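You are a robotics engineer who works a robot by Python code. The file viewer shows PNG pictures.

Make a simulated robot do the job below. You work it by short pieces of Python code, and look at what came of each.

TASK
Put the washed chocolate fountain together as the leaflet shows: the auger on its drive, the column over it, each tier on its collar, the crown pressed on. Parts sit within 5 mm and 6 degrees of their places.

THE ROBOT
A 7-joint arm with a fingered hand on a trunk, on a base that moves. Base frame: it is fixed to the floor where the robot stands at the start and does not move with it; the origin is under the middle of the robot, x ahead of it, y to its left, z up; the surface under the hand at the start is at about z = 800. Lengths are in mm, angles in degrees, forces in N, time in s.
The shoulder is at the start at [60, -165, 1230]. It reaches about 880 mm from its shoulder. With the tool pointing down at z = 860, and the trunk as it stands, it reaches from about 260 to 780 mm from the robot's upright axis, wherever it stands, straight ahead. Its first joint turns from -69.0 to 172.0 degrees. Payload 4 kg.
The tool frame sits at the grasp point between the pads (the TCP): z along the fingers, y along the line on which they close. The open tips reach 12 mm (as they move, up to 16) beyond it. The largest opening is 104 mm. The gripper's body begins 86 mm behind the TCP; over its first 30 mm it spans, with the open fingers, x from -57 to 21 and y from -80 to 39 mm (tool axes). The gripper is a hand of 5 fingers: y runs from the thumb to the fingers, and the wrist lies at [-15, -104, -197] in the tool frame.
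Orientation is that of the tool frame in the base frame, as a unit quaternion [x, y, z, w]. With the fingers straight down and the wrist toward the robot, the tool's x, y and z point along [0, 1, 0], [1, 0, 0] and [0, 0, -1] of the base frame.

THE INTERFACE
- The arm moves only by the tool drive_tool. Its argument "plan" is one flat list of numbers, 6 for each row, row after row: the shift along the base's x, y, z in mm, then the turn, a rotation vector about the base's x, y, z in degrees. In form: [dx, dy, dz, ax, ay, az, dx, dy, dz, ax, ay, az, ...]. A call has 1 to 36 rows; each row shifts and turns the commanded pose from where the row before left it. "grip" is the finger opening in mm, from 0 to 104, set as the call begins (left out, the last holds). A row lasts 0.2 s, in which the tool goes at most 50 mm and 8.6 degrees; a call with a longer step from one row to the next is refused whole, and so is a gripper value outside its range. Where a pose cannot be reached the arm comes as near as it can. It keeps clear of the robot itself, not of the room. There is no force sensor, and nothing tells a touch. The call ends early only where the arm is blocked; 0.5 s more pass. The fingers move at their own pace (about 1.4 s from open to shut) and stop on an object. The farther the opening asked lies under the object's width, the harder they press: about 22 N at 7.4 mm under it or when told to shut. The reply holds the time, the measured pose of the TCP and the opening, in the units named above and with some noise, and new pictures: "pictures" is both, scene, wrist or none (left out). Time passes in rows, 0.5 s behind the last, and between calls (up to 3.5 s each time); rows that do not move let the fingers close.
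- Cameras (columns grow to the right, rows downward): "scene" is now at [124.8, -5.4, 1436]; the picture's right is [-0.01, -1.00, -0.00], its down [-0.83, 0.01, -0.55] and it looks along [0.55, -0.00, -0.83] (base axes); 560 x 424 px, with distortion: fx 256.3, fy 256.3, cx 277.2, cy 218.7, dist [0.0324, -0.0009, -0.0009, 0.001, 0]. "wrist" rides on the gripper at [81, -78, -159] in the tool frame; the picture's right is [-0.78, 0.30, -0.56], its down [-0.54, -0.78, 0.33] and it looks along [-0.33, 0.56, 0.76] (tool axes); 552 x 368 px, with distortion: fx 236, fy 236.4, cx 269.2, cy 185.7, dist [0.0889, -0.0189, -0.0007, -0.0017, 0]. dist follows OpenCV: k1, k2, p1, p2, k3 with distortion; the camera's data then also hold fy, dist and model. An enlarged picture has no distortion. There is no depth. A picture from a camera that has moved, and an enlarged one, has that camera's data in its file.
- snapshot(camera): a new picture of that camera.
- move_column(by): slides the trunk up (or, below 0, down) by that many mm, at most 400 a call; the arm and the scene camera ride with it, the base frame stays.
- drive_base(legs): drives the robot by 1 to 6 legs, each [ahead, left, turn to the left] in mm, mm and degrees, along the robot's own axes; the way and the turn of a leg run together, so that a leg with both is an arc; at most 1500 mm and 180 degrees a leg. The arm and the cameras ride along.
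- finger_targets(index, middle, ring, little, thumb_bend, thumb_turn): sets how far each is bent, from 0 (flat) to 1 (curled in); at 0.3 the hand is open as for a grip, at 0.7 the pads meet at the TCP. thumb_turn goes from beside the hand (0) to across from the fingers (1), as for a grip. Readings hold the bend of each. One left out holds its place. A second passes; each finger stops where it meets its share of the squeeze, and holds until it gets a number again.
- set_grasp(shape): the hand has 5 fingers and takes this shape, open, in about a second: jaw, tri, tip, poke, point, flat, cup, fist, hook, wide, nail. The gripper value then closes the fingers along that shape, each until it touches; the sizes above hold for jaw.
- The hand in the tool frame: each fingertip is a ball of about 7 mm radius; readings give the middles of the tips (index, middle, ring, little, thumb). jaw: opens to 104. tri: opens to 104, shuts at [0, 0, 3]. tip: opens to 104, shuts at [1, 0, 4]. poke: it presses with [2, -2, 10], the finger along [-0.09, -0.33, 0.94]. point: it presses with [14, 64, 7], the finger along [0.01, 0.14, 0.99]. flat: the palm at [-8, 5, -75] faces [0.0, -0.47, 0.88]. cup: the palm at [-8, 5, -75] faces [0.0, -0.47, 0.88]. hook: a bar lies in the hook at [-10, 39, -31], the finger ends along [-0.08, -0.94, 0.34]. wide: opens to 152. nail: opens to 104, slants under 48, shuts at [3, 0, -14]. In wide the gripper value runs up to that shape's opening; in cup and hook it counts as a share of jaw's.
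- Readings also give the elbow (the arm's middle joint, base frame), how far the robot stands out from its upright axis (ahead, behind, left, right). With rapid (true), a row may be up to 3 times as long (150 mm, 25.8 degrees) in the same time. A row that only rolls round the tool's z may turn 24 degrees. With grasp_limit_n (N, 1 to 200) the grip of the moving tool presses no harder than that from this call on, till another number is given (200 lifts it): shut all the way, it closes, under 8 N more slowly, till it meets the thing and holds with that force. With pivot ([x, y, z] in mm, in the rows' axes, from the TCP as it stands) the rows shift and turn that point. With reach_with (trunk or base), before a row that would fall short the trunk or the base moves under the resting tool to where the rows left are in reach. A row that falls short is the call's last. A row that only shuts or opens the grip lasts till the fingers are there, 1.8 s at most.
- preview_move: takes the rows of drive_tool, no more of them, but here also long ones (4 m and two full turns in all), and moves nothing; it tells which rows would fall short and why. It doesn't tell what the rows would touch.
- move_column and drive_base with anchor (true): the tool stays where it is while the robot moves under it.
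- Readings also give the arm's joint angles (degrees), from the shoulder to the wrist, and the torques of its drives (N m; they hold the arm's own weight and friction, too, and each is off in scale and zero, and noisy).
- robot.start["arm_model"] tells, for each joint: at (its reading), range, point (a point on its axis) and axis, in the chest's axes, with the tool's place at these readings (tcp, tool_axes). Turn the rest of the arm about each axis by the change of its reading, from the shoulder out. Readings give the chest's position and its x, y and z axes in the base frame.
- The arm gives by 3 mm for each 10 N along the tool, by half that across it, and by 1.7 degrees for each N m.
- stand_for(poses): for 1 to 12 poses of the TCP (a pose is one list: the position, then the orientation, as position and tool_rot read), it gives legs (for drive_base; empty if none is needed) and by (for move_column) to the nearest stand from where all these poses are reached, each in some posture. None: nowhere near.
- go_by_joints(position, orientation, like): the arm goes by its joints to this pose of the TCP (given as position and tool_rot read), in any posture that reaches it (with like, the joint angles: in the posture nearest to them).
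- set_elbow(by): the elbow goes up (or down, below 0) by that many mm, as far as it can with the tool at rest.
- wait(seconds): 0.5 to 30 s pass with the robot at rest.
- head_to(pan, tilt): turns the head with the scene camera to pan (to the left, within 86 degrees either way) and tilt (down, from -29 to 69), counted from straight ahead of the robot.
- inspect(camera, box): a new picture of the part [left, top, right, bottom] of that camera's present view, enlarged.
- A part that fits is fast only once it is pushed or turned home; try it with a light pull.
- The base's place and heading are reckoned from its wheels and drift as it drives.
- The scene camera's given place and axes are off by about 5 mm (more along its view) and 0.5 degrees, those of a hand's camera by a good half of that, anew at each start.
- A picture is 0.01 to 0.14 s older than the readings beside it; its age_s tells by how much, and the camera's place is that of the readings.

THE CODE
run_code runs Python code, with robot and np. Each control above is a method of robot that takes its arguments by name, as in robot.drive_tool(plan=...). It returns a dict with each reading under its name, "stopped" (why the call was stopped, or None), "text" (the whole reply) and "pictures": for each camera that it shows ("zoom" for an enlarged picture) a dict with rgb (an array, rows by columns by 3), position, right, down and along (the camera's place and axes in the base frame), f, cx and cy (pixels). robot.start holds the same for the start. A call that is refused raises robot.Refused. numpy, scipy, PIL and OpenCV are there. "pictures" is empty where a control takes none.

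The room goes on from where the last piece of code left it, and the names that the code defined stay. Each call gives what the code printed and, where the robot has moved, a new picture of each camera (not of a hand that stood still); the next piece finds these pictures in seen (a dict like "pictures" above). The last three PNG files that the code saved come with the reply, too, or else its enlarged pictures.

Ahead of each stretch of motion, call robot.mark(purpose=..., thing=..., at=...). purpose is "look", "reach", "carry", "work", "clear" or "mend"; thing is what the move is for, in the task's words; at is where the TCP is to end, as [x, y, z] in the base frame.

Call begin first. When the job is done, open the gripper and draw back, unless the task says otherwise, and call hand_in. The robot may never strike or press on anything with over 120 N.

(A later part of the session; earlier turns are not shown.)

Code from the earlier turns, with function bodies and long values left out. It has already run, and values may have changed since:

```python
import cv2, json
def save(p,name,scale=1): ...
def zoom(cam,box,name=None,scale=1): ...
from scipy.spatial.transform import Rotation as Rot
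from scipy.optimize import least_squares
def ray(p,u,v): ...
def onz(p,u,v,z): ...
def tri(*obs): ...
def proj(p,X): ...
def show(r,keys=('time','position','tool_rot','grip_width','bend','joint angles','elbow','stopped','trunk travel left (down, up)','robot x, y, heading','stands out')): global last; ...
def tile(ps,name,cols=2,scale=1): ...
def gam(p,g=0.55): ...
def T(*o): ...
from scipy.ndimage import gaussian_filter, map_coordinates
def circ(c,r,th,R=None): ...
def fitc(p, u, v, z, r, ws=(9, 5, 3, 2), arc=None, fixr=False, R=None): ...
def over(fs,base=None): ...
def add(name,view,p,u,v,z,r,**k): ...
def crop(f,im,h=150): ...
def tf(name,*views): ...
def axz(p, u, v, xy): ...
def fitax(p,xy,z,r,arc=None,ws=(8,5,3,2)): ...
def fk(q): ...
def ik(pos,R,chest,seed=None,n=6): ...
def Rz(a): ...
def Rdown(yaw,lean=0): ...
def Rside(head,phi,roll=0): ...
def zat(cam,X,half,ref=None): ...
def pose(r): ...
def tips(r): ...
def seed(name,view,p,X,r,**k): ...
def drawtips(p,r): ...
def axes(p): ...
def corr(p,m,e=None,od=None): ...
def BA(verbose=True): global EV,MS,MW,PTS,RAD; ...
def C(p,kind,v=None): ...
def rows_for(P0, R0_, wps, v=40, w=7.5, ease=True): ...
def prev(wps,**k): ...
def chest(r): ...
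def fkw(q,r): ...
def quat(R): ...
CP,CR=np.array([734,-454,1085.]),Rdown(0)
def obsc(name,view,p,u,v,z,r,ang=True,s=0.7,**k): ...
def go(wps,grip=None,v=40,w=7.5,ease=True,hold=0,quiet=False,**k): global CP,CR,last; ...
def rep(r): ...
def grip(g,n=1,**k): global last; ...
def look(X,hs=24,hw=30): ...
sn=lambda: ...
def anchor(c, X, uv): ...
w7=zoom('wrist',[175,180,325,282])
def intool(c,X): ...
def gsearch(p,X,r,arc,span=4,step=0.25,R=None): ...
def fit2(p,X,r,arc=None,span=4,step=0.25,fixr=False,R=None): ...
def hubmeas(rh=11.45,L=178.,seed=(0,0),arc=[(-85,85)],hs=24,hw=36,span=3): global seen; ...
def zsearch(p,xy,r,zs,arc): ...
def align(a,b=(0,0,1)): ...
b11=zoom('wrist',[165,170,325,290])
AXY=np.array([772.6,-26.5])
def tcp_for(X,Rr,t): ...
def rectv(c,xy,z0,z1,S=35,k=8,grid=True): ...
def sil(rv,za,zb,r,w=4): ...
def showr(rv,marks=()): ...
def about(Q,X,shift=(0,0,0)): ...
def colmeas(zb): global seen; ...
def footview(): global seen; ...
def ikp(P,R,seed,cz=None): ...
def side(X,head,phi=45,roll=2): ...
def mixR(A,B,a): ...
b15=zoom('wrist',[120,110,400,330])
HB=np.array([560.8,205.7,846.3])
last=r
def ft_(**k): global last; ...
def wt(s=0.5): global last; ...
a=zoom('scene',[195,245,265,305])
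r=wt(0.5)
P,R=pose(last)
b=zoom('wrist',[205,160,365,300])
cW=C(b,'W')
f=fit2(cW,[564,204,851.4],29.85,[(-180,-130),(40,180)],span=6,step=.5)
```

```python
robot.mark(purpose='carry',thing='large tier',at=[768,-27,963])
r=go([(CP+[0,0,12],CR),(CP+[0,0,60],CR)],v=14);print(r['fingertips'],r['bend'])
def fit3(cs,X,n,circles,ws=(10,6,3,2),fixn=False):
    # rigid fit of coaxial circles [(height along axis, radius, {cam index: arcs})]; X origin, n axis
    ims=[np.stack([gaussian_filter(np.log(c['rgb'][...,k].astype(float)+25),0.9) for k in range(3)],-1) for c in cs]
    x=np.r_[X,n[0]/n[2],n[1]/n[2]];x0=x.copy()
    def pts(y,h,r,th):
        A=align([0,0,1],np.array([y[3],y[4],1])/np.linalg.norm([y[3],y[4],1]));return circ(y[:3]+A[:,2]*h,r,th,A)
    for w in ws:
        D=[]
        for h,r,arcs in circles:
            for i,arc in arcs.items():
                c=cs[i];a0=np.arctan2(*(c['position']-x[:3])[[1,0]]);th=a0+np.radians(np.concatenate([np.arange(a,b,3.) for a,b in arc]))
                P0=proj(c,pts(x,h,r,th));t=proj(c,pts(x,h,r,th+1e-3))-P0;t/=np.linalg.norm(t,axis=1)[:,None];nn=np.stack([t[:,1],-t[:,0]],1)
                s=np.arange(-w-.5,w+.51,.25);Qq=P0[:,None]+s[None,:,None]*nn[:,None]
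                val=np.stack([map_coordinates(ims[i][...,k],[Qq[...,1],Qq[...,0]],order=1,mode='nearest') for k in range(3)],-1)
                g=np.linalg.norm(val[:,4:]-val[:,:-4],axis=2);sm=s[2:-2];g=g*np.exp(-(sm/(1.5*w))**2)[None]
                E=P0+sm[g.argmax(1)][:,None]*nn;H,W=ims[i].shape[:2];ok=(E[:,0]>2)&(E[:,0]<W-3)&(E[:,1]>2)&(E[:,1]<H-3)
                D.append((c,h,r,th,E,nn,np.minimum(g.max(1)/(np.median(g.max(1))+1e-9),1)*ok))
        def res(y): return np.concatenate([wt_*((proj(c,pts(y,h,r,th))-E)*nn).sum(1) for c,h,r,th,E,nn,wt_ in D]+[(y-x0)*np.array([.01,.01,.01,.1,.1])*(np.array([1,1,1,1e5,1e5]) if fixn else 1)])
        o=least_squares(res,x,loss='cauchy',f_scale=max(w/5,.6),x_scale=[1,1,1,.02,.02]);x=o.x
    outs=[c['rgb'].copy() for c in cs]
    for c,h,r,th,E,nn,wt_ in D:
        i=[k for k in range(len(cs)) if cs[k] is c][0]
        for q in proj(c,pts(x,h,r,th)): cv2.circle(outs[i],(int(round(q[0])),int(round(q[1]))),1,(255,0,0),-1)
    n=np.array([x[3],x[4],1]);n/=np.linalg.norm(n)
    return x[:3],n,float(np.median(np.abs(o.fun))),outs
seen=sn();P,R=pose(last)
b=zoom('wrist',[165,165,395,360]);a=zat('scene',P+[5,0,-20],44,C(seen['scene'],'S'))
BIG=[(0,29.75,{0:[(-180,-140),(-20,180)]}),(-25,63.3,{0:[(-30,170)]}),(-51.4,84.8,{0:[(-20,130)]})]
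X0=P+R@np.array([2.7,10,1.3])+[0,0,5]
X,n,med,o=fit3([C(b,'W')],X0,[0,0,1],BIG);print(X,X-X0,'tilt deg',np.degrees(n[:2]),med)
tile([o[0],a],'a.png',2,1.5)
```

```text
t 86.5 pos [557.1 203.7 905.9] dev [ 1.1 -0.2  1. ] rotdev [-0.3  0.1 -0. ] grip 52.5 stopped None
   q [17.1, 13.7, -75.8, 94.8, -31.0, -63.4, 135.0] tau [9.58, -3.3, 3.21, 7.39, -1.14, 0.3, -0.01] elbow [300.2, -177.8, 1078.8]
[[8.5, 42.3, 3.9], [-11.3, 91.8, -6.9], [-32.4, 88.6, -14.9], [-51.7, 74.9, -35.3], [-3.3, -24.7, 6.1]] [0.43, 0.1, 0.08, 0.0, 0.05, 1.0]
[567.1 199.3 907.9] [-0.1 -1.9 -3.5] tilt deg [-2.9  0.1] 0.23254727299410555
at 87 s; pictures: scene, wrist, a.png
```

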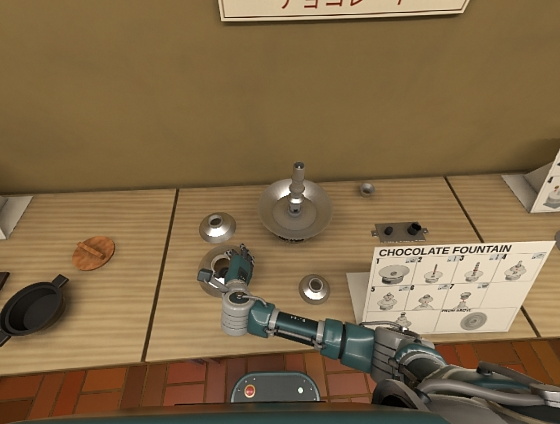

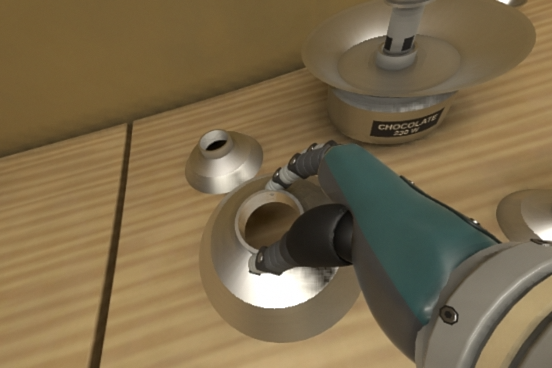

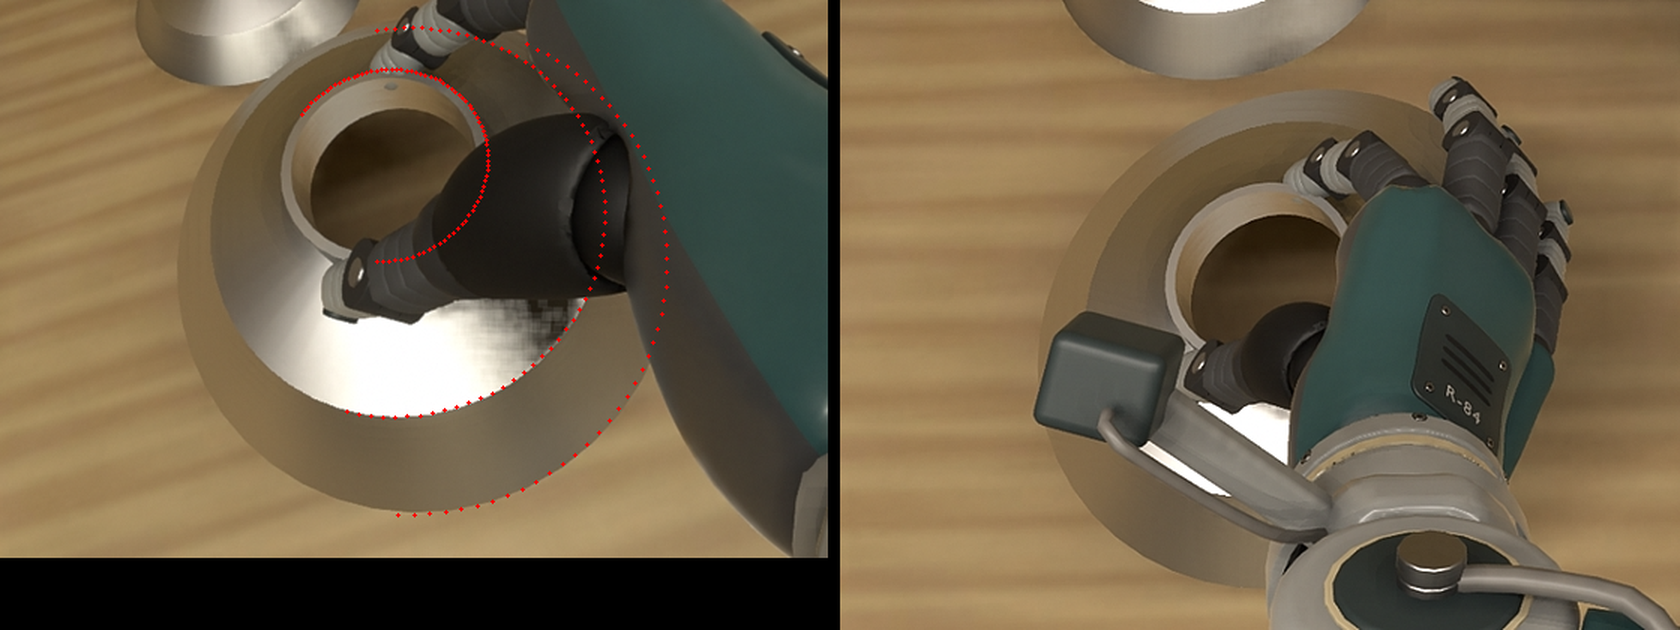

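```python
BIG=[(0,29.75,{0:[(-180,-30),(120,180)]}),(-25,63.3,{0:[(-140,30)]}),(-51.4,84.8,{0:[(-130,40)]})]
X,n,med,o=fit3([C(b,'W')],X0,[0,0,1],BIG);print(X,X-X0,'tilt deg',np.degrees(n[:2]),med)
tX=R.T@(X-P);tn=R.T@n;print('in tool',tX,tn*100)
for k in (0,4):
    d=tips(last)[k]-X;print('tip: height',d@n,'radial',np.linalg.norm(d-n*(d@n)))
tile([o[0]],'a.png',1,1.5)
```

```text
[566.6 199.6 908.4] [-0.6 -1.5 -3.1] tilt deg [-3.7  2.4] 0.18882662289102928
in tool [ 2.9 10.2 -1.2] [ 70.1 -12.  -70.3]
tip: height -3.541510493257405 radial 32.83247319349084
tip: height -5.316679811360982 radial 35.77055370789719
at 87 s; pictures: a.png
```

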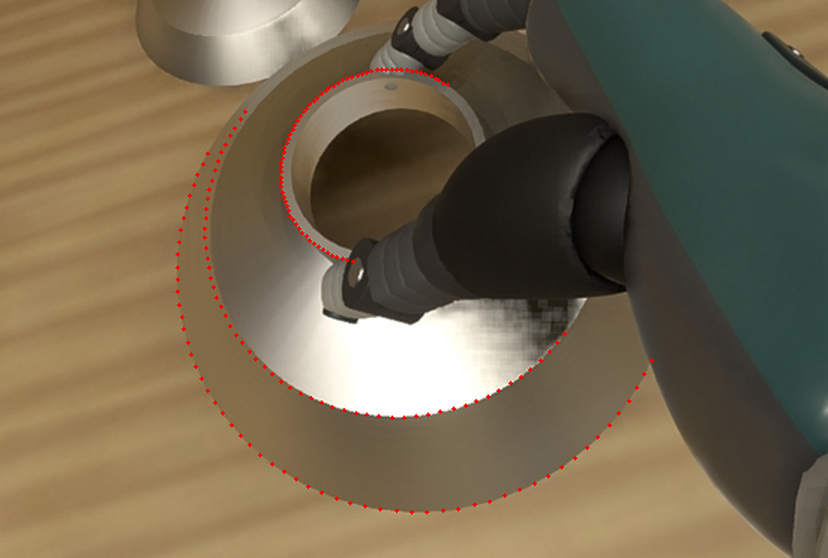

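```python
c=C(b15,'W')
fk_=fit2(c,[560.4,205.9,825.5],62.5,[(-110,80)],span=3);
for z in (823,824,825,826,827):
    f=fitc(c,*fk_['uv'],z,62.5,ws=(3,2),arc=[(-110,80)]);print(z,f['c'],round(f['r'],2))
r=wt(1.0)
P,R=pose(last);b2=zoom('wrist',[165,165,395,360])
for nm,bb in (('before',b),('after',b2)):
  for circles in ([(0,29.7,{0:[(-180,-30),(120,180)]}),(-51.4,84.7,{0:[(-130,40)]})],):
    X,n,med,o=fit3([C(bb,'W')],P+R@tX,R@tn,circles,ws=(5,3,2));print(nm,R.T@(X-P),'tilt',np.degrees(n[:2]),med)
tile([o[0]],'a.png',1,1.5)
```

```text
823 [560.7 206.  823. ] 62.72
824 [559.8 205.7 824. ] 62.41
825 [559.  205.3 825. ] 62.08
826 [558.2 205.  826. ] 61.79
827 [557.3 204.7 827. ] 61.46
87.5 [8.5, 42.3, 3.9] [-3.3, -24.7, 6.1] [0.43, 0.1, 0.08, 0.0, 0.05, 1.0] 52.5
before [ 3.3  9.7 -2. ] tilt [-3.8  2.4] 0.04439337261036988
after [ 3.2  9.9 -1.7] tilt [-3.7  2.8] 0.057439061835423064
at 88 s; pictures: scene, wrist, a.png
```

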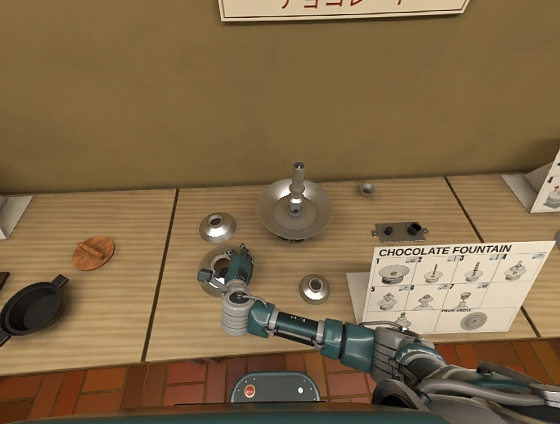

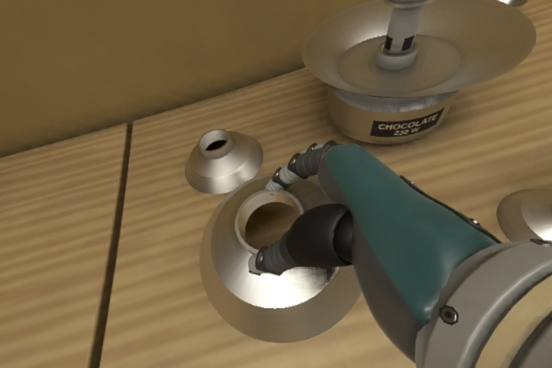

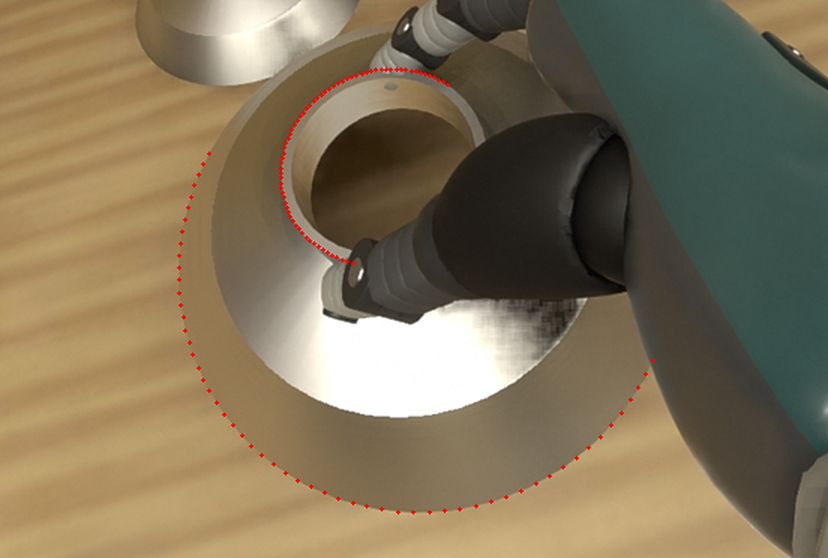

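```python
def shift(A,B,box):
    x0,y0,x1,y1=box;a=cv2.cvtColor(A['rgb'],cv2.COLOR_RGB2GRAY).astype(np.float32);b=cv2.cvtColor(B['rgb'],cv2.COLOR_RGB2GRAY).astype(np.float32)
    M=np.eye(2,3,dtype=np.float32);_,M=cv2.findTransformECC(a[y0:y1,x0:x1],b[y0:y1,x0:x1],M,cv2.MOTION_TRANSLATION);return np.round(M[:,2],2).tolist()
print('hub',shift(b,b2,(180,50,250,150)),'knee',shift(b,b2,(150,220,330,290)),'thumb',shift(b,b2,(222,160,290,215)),'index',shift(b,b2,(255,3,300,40)),'px per mm',b['f']/195)
tX=R.T@(X-P);tn=R.T@n
Rl=align(CR@tn)@CR
Rf=Rz(-8)@Rl
CT=np.array([772.8,-26.6,1099.2])
wps=[(tcp_for([580,180,1040],Rl,tX),Rl),(tcp_for([635,115,1150],Rl,tX),Rl),(tcp_for([700,45,1172],Rf,tX),Rf),(tcp_for([*CT[:2],1166],Rf,tX),Rf),(tcp_for([*CT[:2],1130],Rf,tX),Rf)]
prev(wps+[(tcp_for([*CT[:2],966],Rf,tX),Rf)])
print(ikp(wps[-1][0],Rf,last['joint angles']),ikp(tcp_for([*CT[:2],966],Rf,tX),Rf,last['joint angles']))
```

```text
hub [0.20000000298023224, 0.25] knee [0.07000000029802322, 0.09000000357627869] thumb [0.03999999910593033, 0.019999999552965164] index [0.0, -0.009999999776482582] px per mm 2.393846153846154
19 every row is in reach
fingertips at the last pose, as now bent (base frame): [[803.0, -41.0, 962.0], [828.0, -87.0, 950.0], [813.0, -101.0, 941.0], [784.0, -115.0, 943.0], [745.0, -4.0, 960.0]]
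('0', [35, 34, -40, 107, 20, -68, 103], [379.0, -296.0, 1174.0]) ('0', [21, 26, -38, 89, 7, -46, 100], [328.0, -252.0, 1116.0])
at 88 s; pictures: scene, wrist
```

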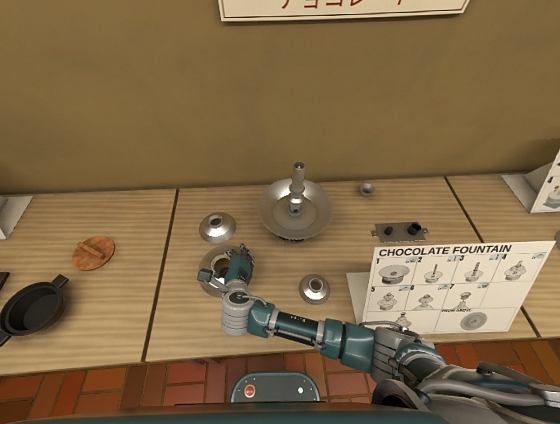

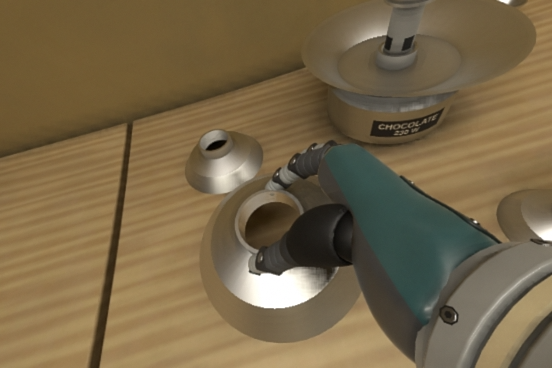

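```python
r=go(wps,v=34);print(r['fingertips'],r['bend'])
def tiermeas(model,tX,tn,box=[165,165,395,360],coltop=True):
    global seen
    seen=sn();P,R=pose(last);b=zoom('wrist',box);c=C(b,'W')
    X,n,med,o=fit3([c],P+R@tX,R@tn,model,ws=(8,5,3,2));print('hub top',X,'in tool',R.T@(X-P),'tilt',np.degrees(n[:2]),'med %.2f'%med)
    a=zat('scene',X-[0,0,45],60,C(seen['scene'],'S'))
    return X,n,c,o[0],a
BIG=[(0,29.7,{0:[(-180,-30),(120,180)]}),(-28.2,62.7,{0:[(-140,30)]}),(-51.4,84.7,{0:[(-130,40)]})]
X,n,c,o,a=tiermeas(BIG,tX,tn)
f=fit2(c,CT,14.15,[(-180,-30),(60,180)],span=5,step=.5);print('col top',f['c'],f['r'],f['med'])
tile([over([f],o),a],'a.png',2,1.5)
```

```text
t 91.7 pos [ 765.   -22.6 1129.1] dev [ 0.9 -1.5  1.3] rotdev [-0.3  0.1  0.1] grip 52.8 stopped None
   q [36.8, 34.5, -42.2, 107.2, 20.0, -68.5, 104.4] tau [16.61, 2.7, 6.28, 5.19, -0.81, 1.05, -0.05] elbow [381.3, -297.9, 1179.2]
[[8.5, 42.3, 3.9], [-11.3, 91.8, -6.9], [-32.4, 88.6, -14.9], [-51.7, 74.9, -35.3], [-3.3, -24.7, 6.1]] [0.43, 0.1, 0.08, 0.0, 0.05, 1.0]
hub top [ 775.   -26.7 1131.6] in tool [ 4.7 10.  -0.6] tilt [-0.8 -0.6] med 0.03
col top [ 773.8  -25.5 1099.2] 14.069062619353229 0.12706153141714713
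at 92 s; pictures: scene, wrist, a.png
```

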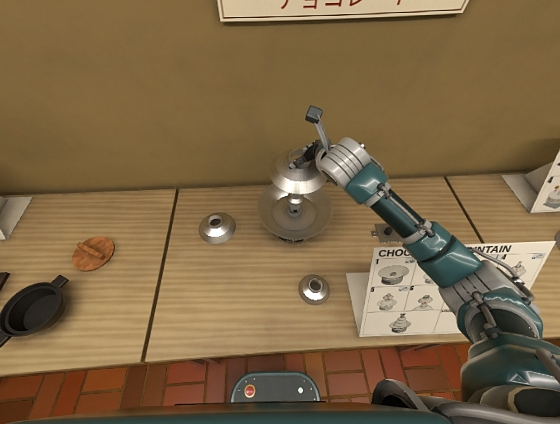

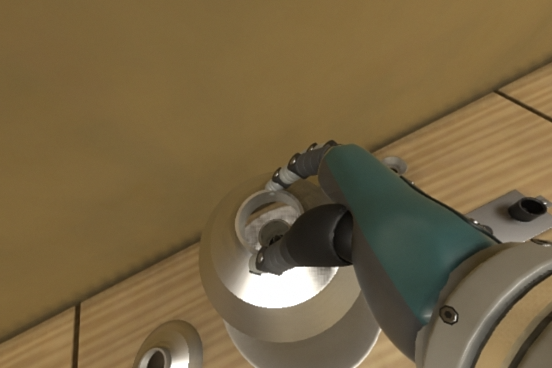

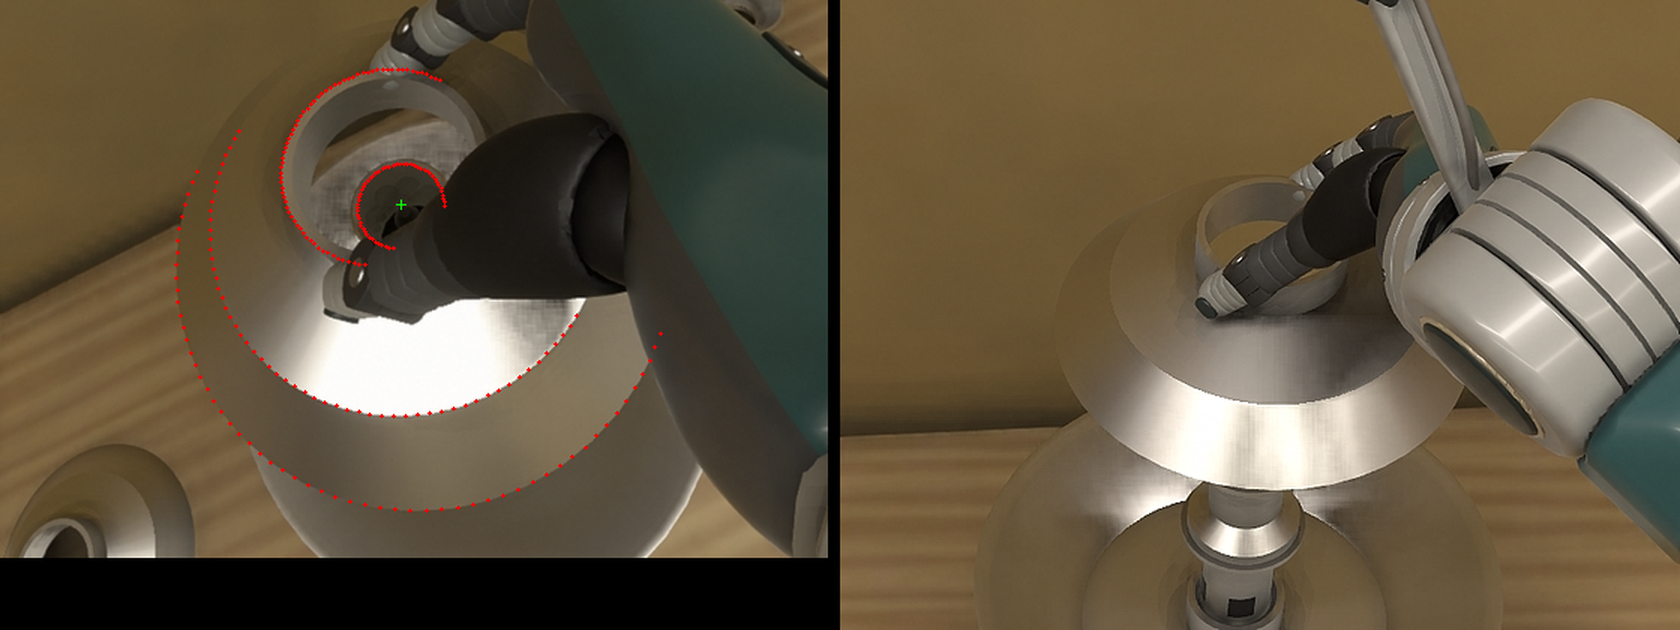

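```python
P,R=pose(last);tX=R.T@(X-P);tn=R.T@n
off=X-f['c'];Q=Rz(-12)@align(n)
wps=[about(align(n),X,[-off[0],-off[1],-20]),about(Q,X,[-off[0],-off[1],-100])]
r=go(wps,v=20);print(r['fingertips'])
X,n,c,o,a=tiermeas(BIG,tX,tn)
f=fit2(c,CT,14.15,None,span=5,step=.5);print('col top',f['c'],f['r'],f['med'])
rS=rectv(C(a,'S'),AXY,860,1110,S=100,k=3)
tile([over([f],o),a],'a.png',2,1.5);tile([showr(rS,(16.9,84.7))],'b.png')
```

```text
t 93.8 pos [ 764.3  -17.7 1028.5] dev [-0.   0.1  0.6] rotdev [0.2 0.3 0.1] grip 52.8 stopped None
   q [28.4, 26.9, -45.0, 98.4, 0.9, -66.4, 117.4] tau [14.88, 2.55, 5.66, 6.37, -0.82, 0.94, -0.06] elbow [355.8, -258.2, 1132.7]
[[8.5, 42.3, 3.9], [-11.3, 91.8, -6.9], [-32.4, 88.6, -14.9], [-51.7, 74.9, -35.3], [-3.3, -24.7, 6.1]]
hub top [ 773.3  -25.4 1028.4] in tool [ 2.4 11.6  0.3] tilt [-0.6 -1.1] med 0.12
col top [ 771.5  -26.1 1099.2] 14.281671073646171 0.24803326776409731
at 94 s; pictures: scene, wrist, a.png, b.png
```

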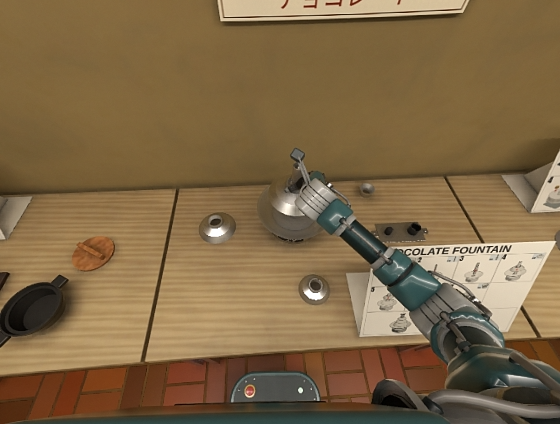

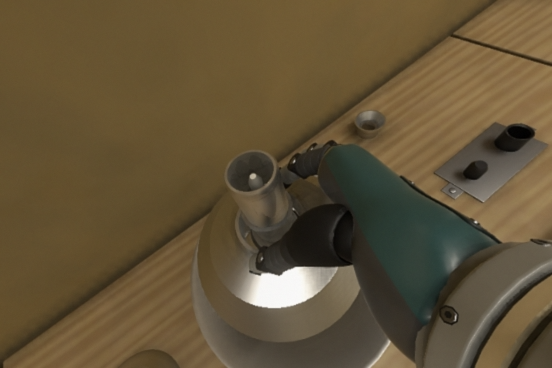

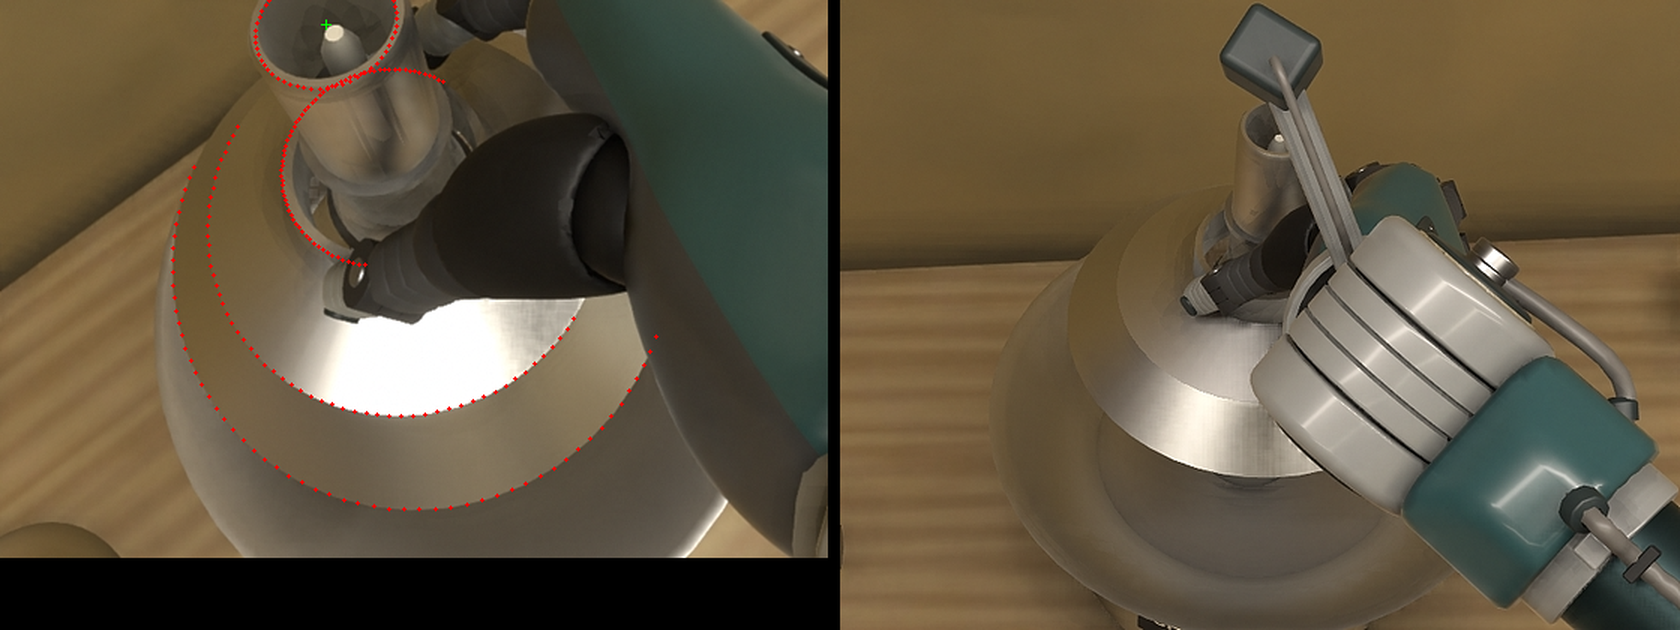

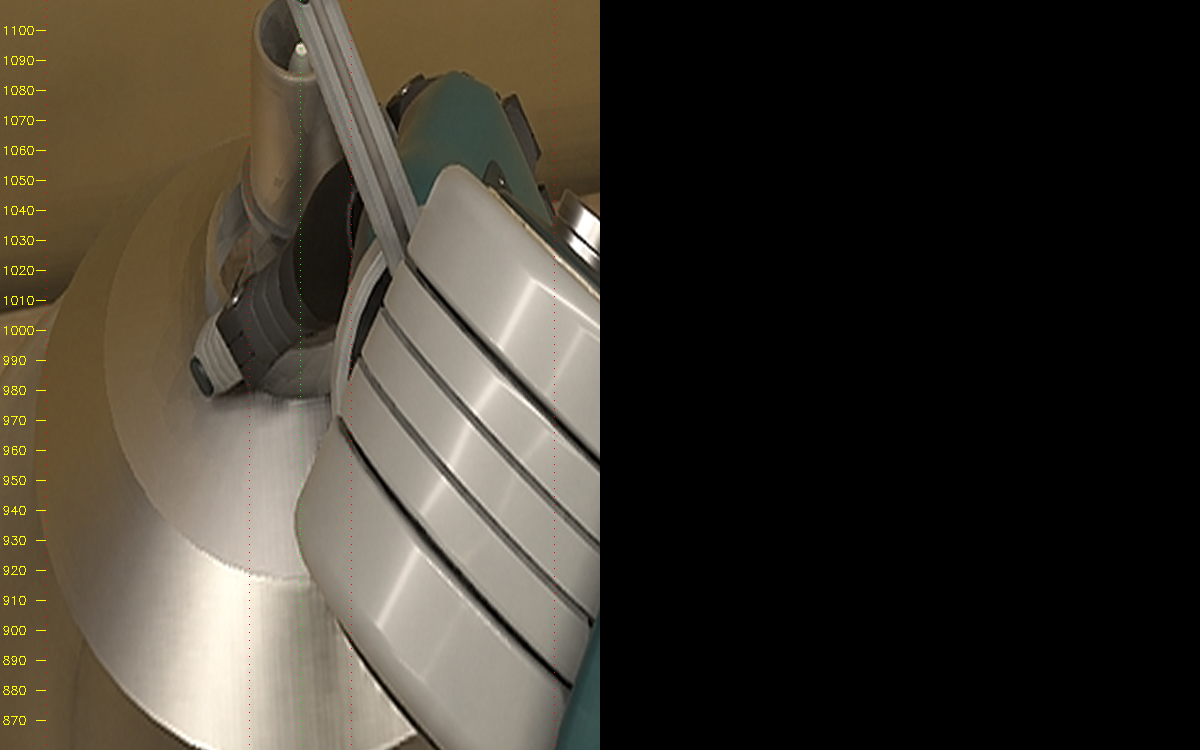

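```python
r=go([(CP+[-0.8,-1.7,-5],CR),(CP+[-0.8,-1.7,-20],CR)],v=5);print(r['fingertips'])
BIG2=[(0,29.7,{0:[(-110,-30)]}),(-28.2,62.7,{0:[(-130,30)]}),(-51.4,84.7,{0:[(-125,40)]})]
X,n,c,o,a=tiermeas(BIG2,tX,tn)
a2=zat('scene',X,30,C(seen['scene'],'S'));rS=rectv(C(a2,'S'),AXY,X[2]-45,X[2]+55,S=45,k=6)
tile([o,showr(rS,(16.9,29.7))],'a.png',2,1.3)
```

```text
t 95.5 pos [ 763.6  -20.1 1008.5] dev [ 0.1 -0.6  0.6] rotdev [0.2 0.3 0.1] grip 52.8 stopped None
   q [27.3, 27.0, -45.7, 96.3, -0.4, -63.5, 118.6] tau [14.51, 2.84, 5.4, 6.75, -1.0, 0.87, 0.04] elbow [352.9, -257.3, 1133.8]
[[8.5, 42.3, 3.9], [-11.3, 91.8, -6.9], [-32.4, 88.6, -14.9], [-51.7, 74.9, -35.3], [-3.3, -24.7, 6.1]]
hub top [ 771.4  -28.1 1008.1] in tool [ 1.4 11.1 -0.2] tilt [-0.8 -1.3] med 0.03
at 96 s; pictures: scene, wrist, a.png
```

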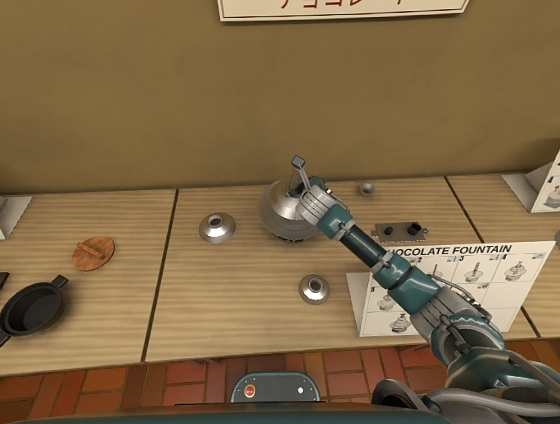

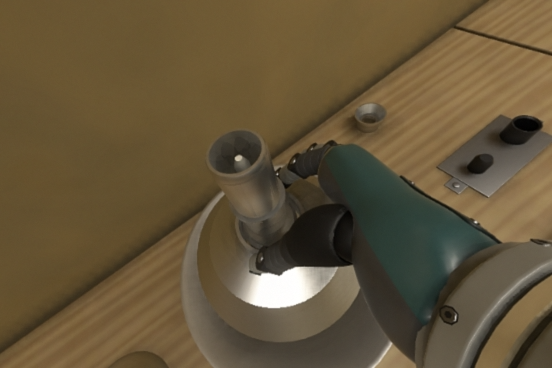

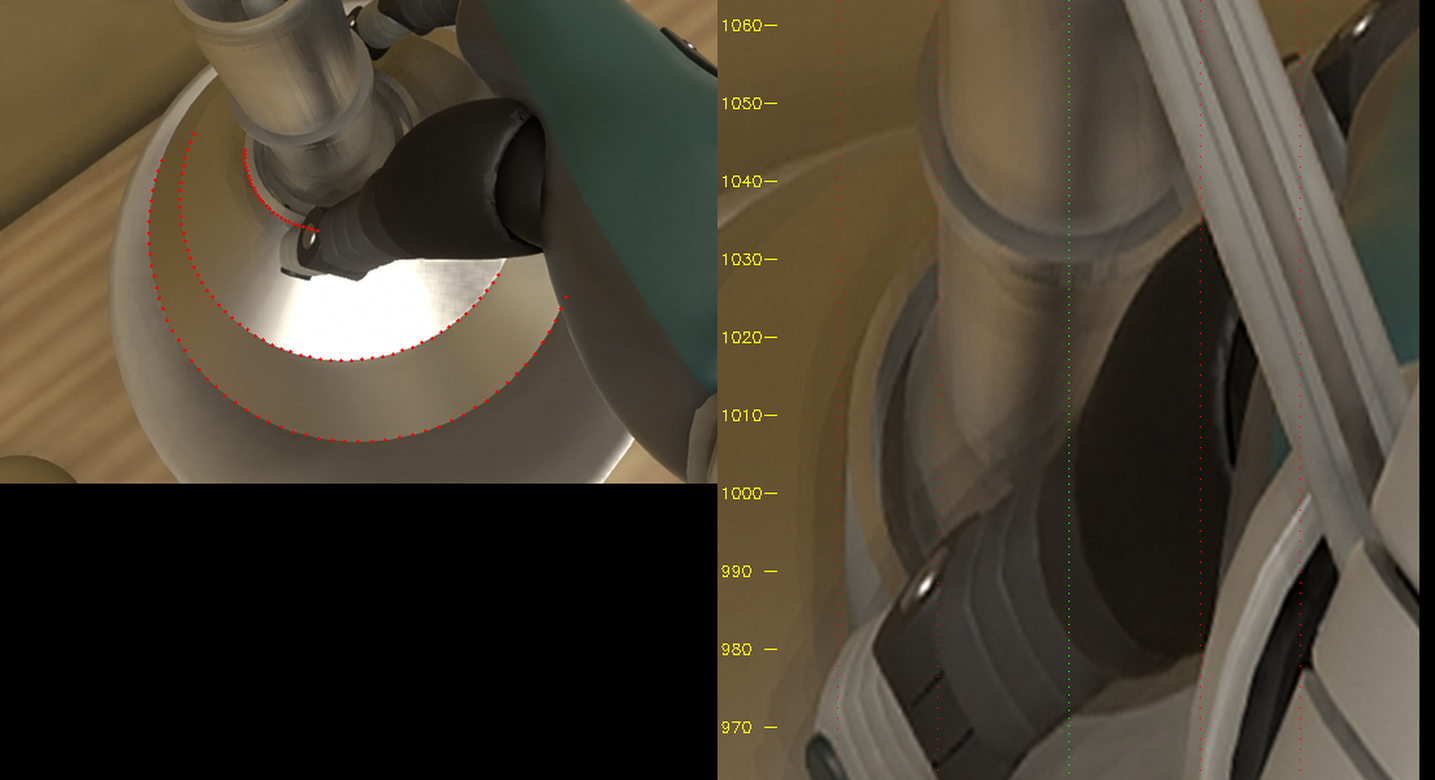

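```python
r=go([(CP+[0,0,-10],CR),(CP+[0.7,0.8,-30],CR)],v=8);print(r['fingertips'])
r=go([(CP+[0,0,-10],CR)],v=3);print(r['fingertips'])
X,n,c,o,a=tiermeas(BIG2[1:],tX,tn)
a2=zat('scene',X,30,C(seen['scene'],'S'));rS=rectv(C(a2,'S'),AXY,X[2]-45,X[2]+55,S=45,k=6)
tile([o,showr(rS,(16.9,29.7))],'a.png',2,1.3)
```

```text
t 97.2 pos [764.3 -18.7 977.2] dev [ 0.1 -0.  -0.7] rotdev [0.2 0.3 0.1] grip 52.8 stopped None
   q [26.2, 25.9, -46.7, 92.0, -2.7, -59.3, 120.3] tau [14.92, 1.89, 5.01, 7.09, -0.84, 0.67, -0.07] elbow [343.7, -252.8, 1126.6]
[[8.5, 42.3, 3.9], [-11.3, 91.8, -6.9], [-32.4, 88.6, -14.9], [-51.7, 74.9, -35.3], [-3.3, -24.7, 6.1]]
t 98.6 pos [764.8 -19.4 972.3] dev [ 0.6 -0.7  4.4] rotdev [0.2 0.  0.2] grip 52.6 stopped None
   q [25.8, 25.4, -46.6, 90.7, -3.6, -58.0, 120.6] tau [11.72, 1.35, 3.07, 4.5, -0.26, 0.11, -0.16] elbow [343.8, -249.5, 1121.2]
[[8.5, 42.3, 3.9], [-11.3, 91.8, -6.9], [-32.4, 88.6, -14.9], [-51.7, 74.9, -35.3], [-2.9, -25.0, 5.6]]
hub top [773.3 -25.9 974.2] in tool [ 4.  10.1 -0.6] tilt [ 0.1 -0. ] med 0.06
at 99 s; pictures: scene, wrist, a.png
```

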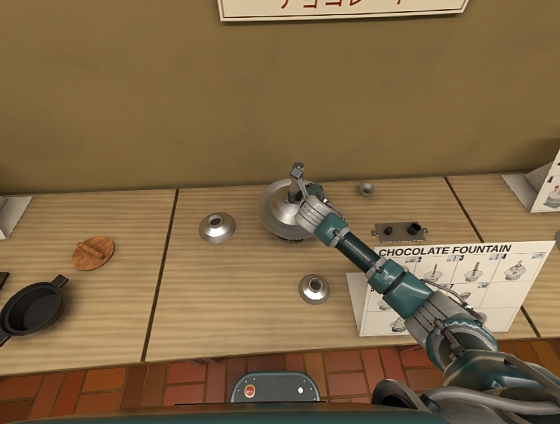

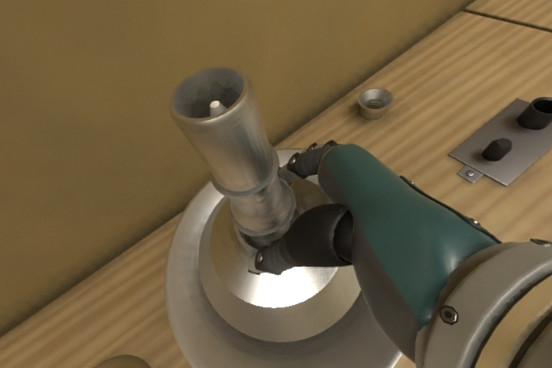

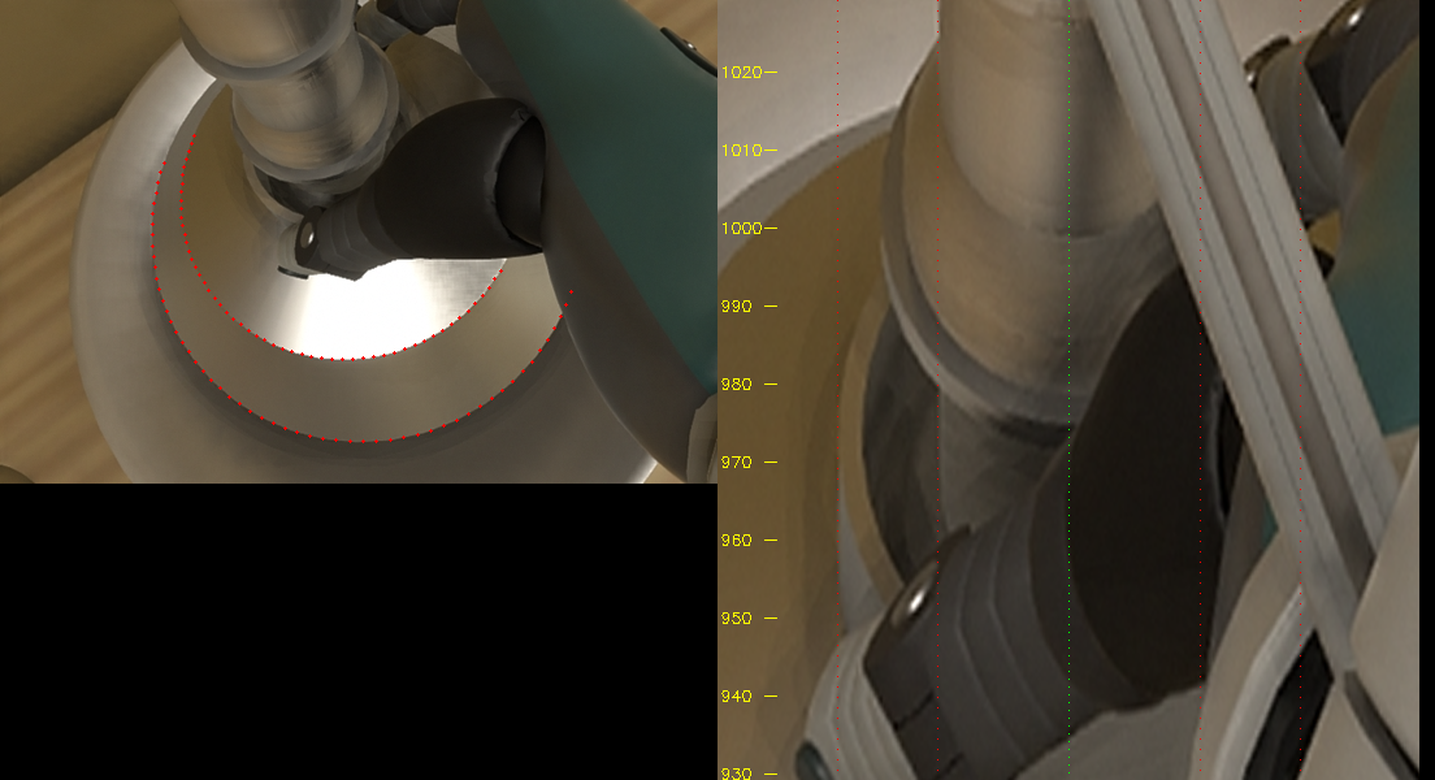

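```python
c=C(b15,'W');f=fit2(c,[560.9,206,851.4],29.7,None,span=2)
for rr in (26.5,26.8,27.1): print(rr,zsearch(c,f['c'][:2],rr,np.arange(825,856,.2),[(140,220)])[:3])
robot.mark(purpose='clear',thing='large tier',at=[690,-70,1020])
r=go([(CP+[0,0,3.2],CR)],v=4)
r=ft_(index=0.37,thumb_bend=0.52)
```

```text
26.5 [(830.8, 0.647), (851.4, 0.106), (854.2, 0.081)]
26.8 [(830.6, 0.644), (851.2, 0.106), (854.0, 0.081)]
27.1 [(830.2, 0.643), (850.8, 0.106), (853.6, 0.081)]
t 99.1 pos [764.5 -19.3 972.7] dev [ 0.3 -0.6  1.6] rotdev [-0.   0.2  0.2] grip 52.6 stopped None
   q [25.8, 25.5, -46.6, 91.0, -3.4, -58.4, 120.4] tau [12.29, 2.43, 4.28, 5.78, -0.4, 0.34, -0.15] elbow [343.8, -249.5, 1121.2]
99.9 [7.0, 49.8, 3.7] [-4.8, -38.1, 4.2] [0.37, 0.1, 0.08, 0.0, 0.33, 1.0] 74.0
at 100 s; pictures: scene, wrist
```

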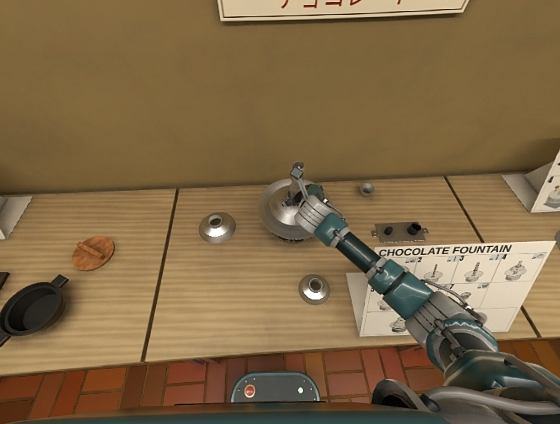

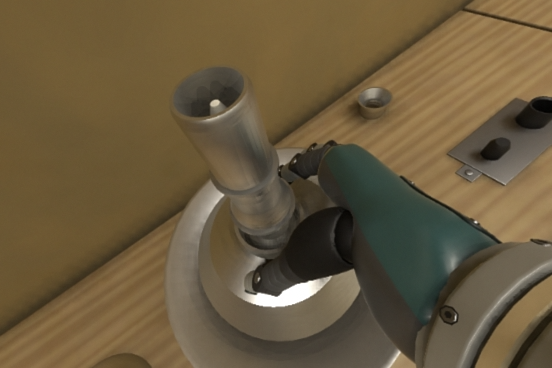

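```python
G=np.array([3.5,6,4.6])
HM=np.array([761.1,253.5,839.3])
Pg,Rg=side(HM,58,roll=2.5)
f_=np.array([np.cos(np.radians(40)),np.sin(np.radians(40)),0]);r_=np.array([f_[1],-f_[0],0])
wps=[(CP-22*f_+3*r_+[0,0,12],CR),(CP-65*f_+[0,0,38],CR),(np.array([655,-15,1030.]),mixR(CR,Rg,.2)),(np.array([655,110,1020.]),mixR(CR,Rg,.6)),(Pg+[-15,-10,105],Rg),(Pg+[0,0,90],Rg)]
prev(wps+[(Pg,Rg)])
for cz in (1400,1340): print(ikp(Pg,Rg,[35,-5,-60,50,-25,-40,125],cz))
def clearance(wps,v=40):
    rows=rows_for(CP,CR,wps,v=8,w=2,ease=False);P,R=CP.copy(),CR.copy();m=(1e9,);mb=(1e9,)
    pts=np.r_[np.array(last['fingertips']),[[10,60,-25],[-11,75,-35],[-32,72,-40],[-50,60,-55],[20,30,-68],[-55,25,-75],[0,-50,-20],[0,-55,-60]]]
    for rw in rows:
        P=P+rw[:3];R=Rot.from_rotvec(np.radians(rw[3:])).as_matrix()@R;W=P+pts@R.T;rad=np.linalg.norm(W[:,:2]-AXY,axis=1)
        for k,(rr,z) in enumerate(zip(rad,W[:,2])):
            d=min(np.hypot(max(rr-R_,0),max(z-Z_,0)) for R_,Z_ in OBST)-8
            if d<m[0]:m=(round(d,1),k,np.round(P))
    return m
OBST=[(17,1099),(20,1056),(24.4,1008),(29.7,974.5),(45,953),(62.7,946),(85,923),(127,912)]
print(clearance(wps[:2]),clearance(wps))
```

```text
17 every row is in reach
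fingertips at the last pose, as now bent (base frame): [[800.0, 232.0, 841.0], [825.0, 192.0, 834.0], [811.0, 177.0, 825.0], [784.0, 160.0, 826.0], [721.0, 271.0, 835.0]]
('0', [33, -15, -57, 30, -41, -29, 142], [388.0, -12.0, 1136.0])
('0', [33, -7, -60, 52, -24, -42, 127], [390.0, -57.0, 1064.0])
(np.float64(1.5), 0, array([760., -24., 975.])) (np.float64(1.6), 0, array([760., -24., 975.]))
at 100 s; pictures: scene, wrist
```

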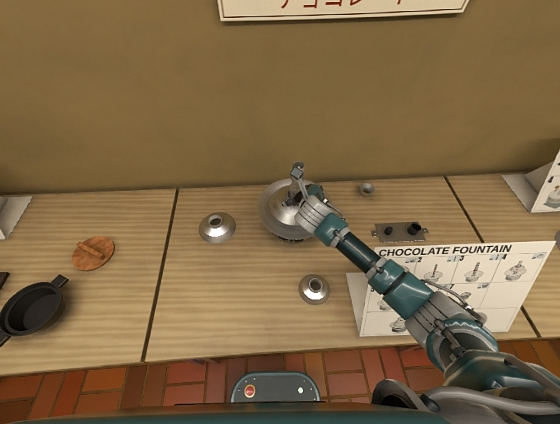

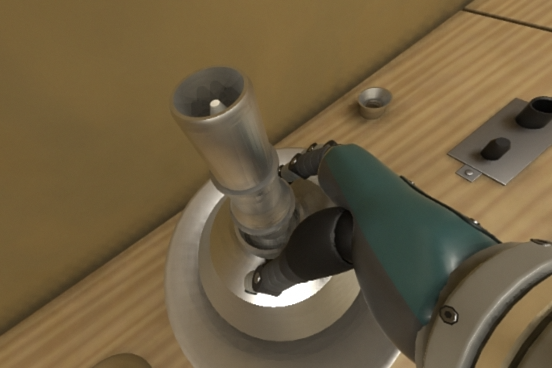

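```python
wps[0]=(CP-16*f_+5*r_+[0,0,10],CR)
r=go(wps[:2],v=22)
robot.mark(purpose='reach',thing='middle tier',at=[float(x) for x in Pg])
r=go(wps[2:],v=42)
r=robot.move_column(by=-60);last=r;CP=CP+[0,0,-60];rep(r);print(r['fingertips'],r['bend'],r['chest position'])
seen=sn();P,R=pose(last)
b=zoom('wrist',[165,165,395,360]);cW=C(b,'W')
MID=[(0,25.3,{0:[(-180,-30),(120,180)]}),(-26,51,{0:[(-140,-40)]}),(-46.6,67.9,{0:[(-130,30)]})]
X,n,med,o=fit3([cW],[761.1,253.5,846.6],[0,0,1],MID,fixn=True);print(X,med)
a=zat('scene',[*AXY,990],50,C(seen['scene'],'S'))
tile([o[0],a],'a.png',2,1.5)
```

```text
t 101.4 pos [ 714.9  -60.6 1010.1] dev [ 0.5 -0.1  1. ] rotdev [0.1 0.1 0. ] grip 74.0 stopped None
   q [20.2, 35.8, -43.4, 106.8, 0.4, -63.6, 120.6] tau [11.8, 4.5, 5.02, 5.55, -0.61, 0.59, -0.1] elbow [308.3, -308.1, 1138.8]
t 104.4 pos [753.2 251.8 931. ] dev [ 0.2 -0.   0.7] rotdev [ 0.1 -0.1  0.2] grip 73.9 stopped None
   q [35.3, -4.0, -64.2, 60.0, -17.8, -47.6, 126.1] tau [14.62, -6.12, 3.18, 6.0, -0.71, 0.34, -0.09] elbow [396.4, -71.9, 1129.4]
t 105.7 pos [752.2 251.  869.8] dev [-0.8 -0.8 -0.5] rotdev [ 0.1 -0.1  0.1] grip 73.9 stopped None
   q [36.0, -3.8, -65.2, 59.9, -17.2, -47.8, 127.0] tau [14.66, -5.71, 2.71, 6.04, -0.74, 0.48, -0.03] elbow [399.8, -75.8, 1071.2]
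[[6.0, 49.8, 3.8], [-11.3, 91.8, -6.9], [-32.4, 88.6, -14.9], [-51.7, 74.9, -35.3], [-6.0, -38.8, 4.7]] [0.37, 0.1, 0.08, 0.0, 0.33, 1.0] [139.7, 48.2, 1339.0]
[761.4 253.5 845.6] 0.12135733988150901
at 106 s; pictures: scene, wrist, a.png
```

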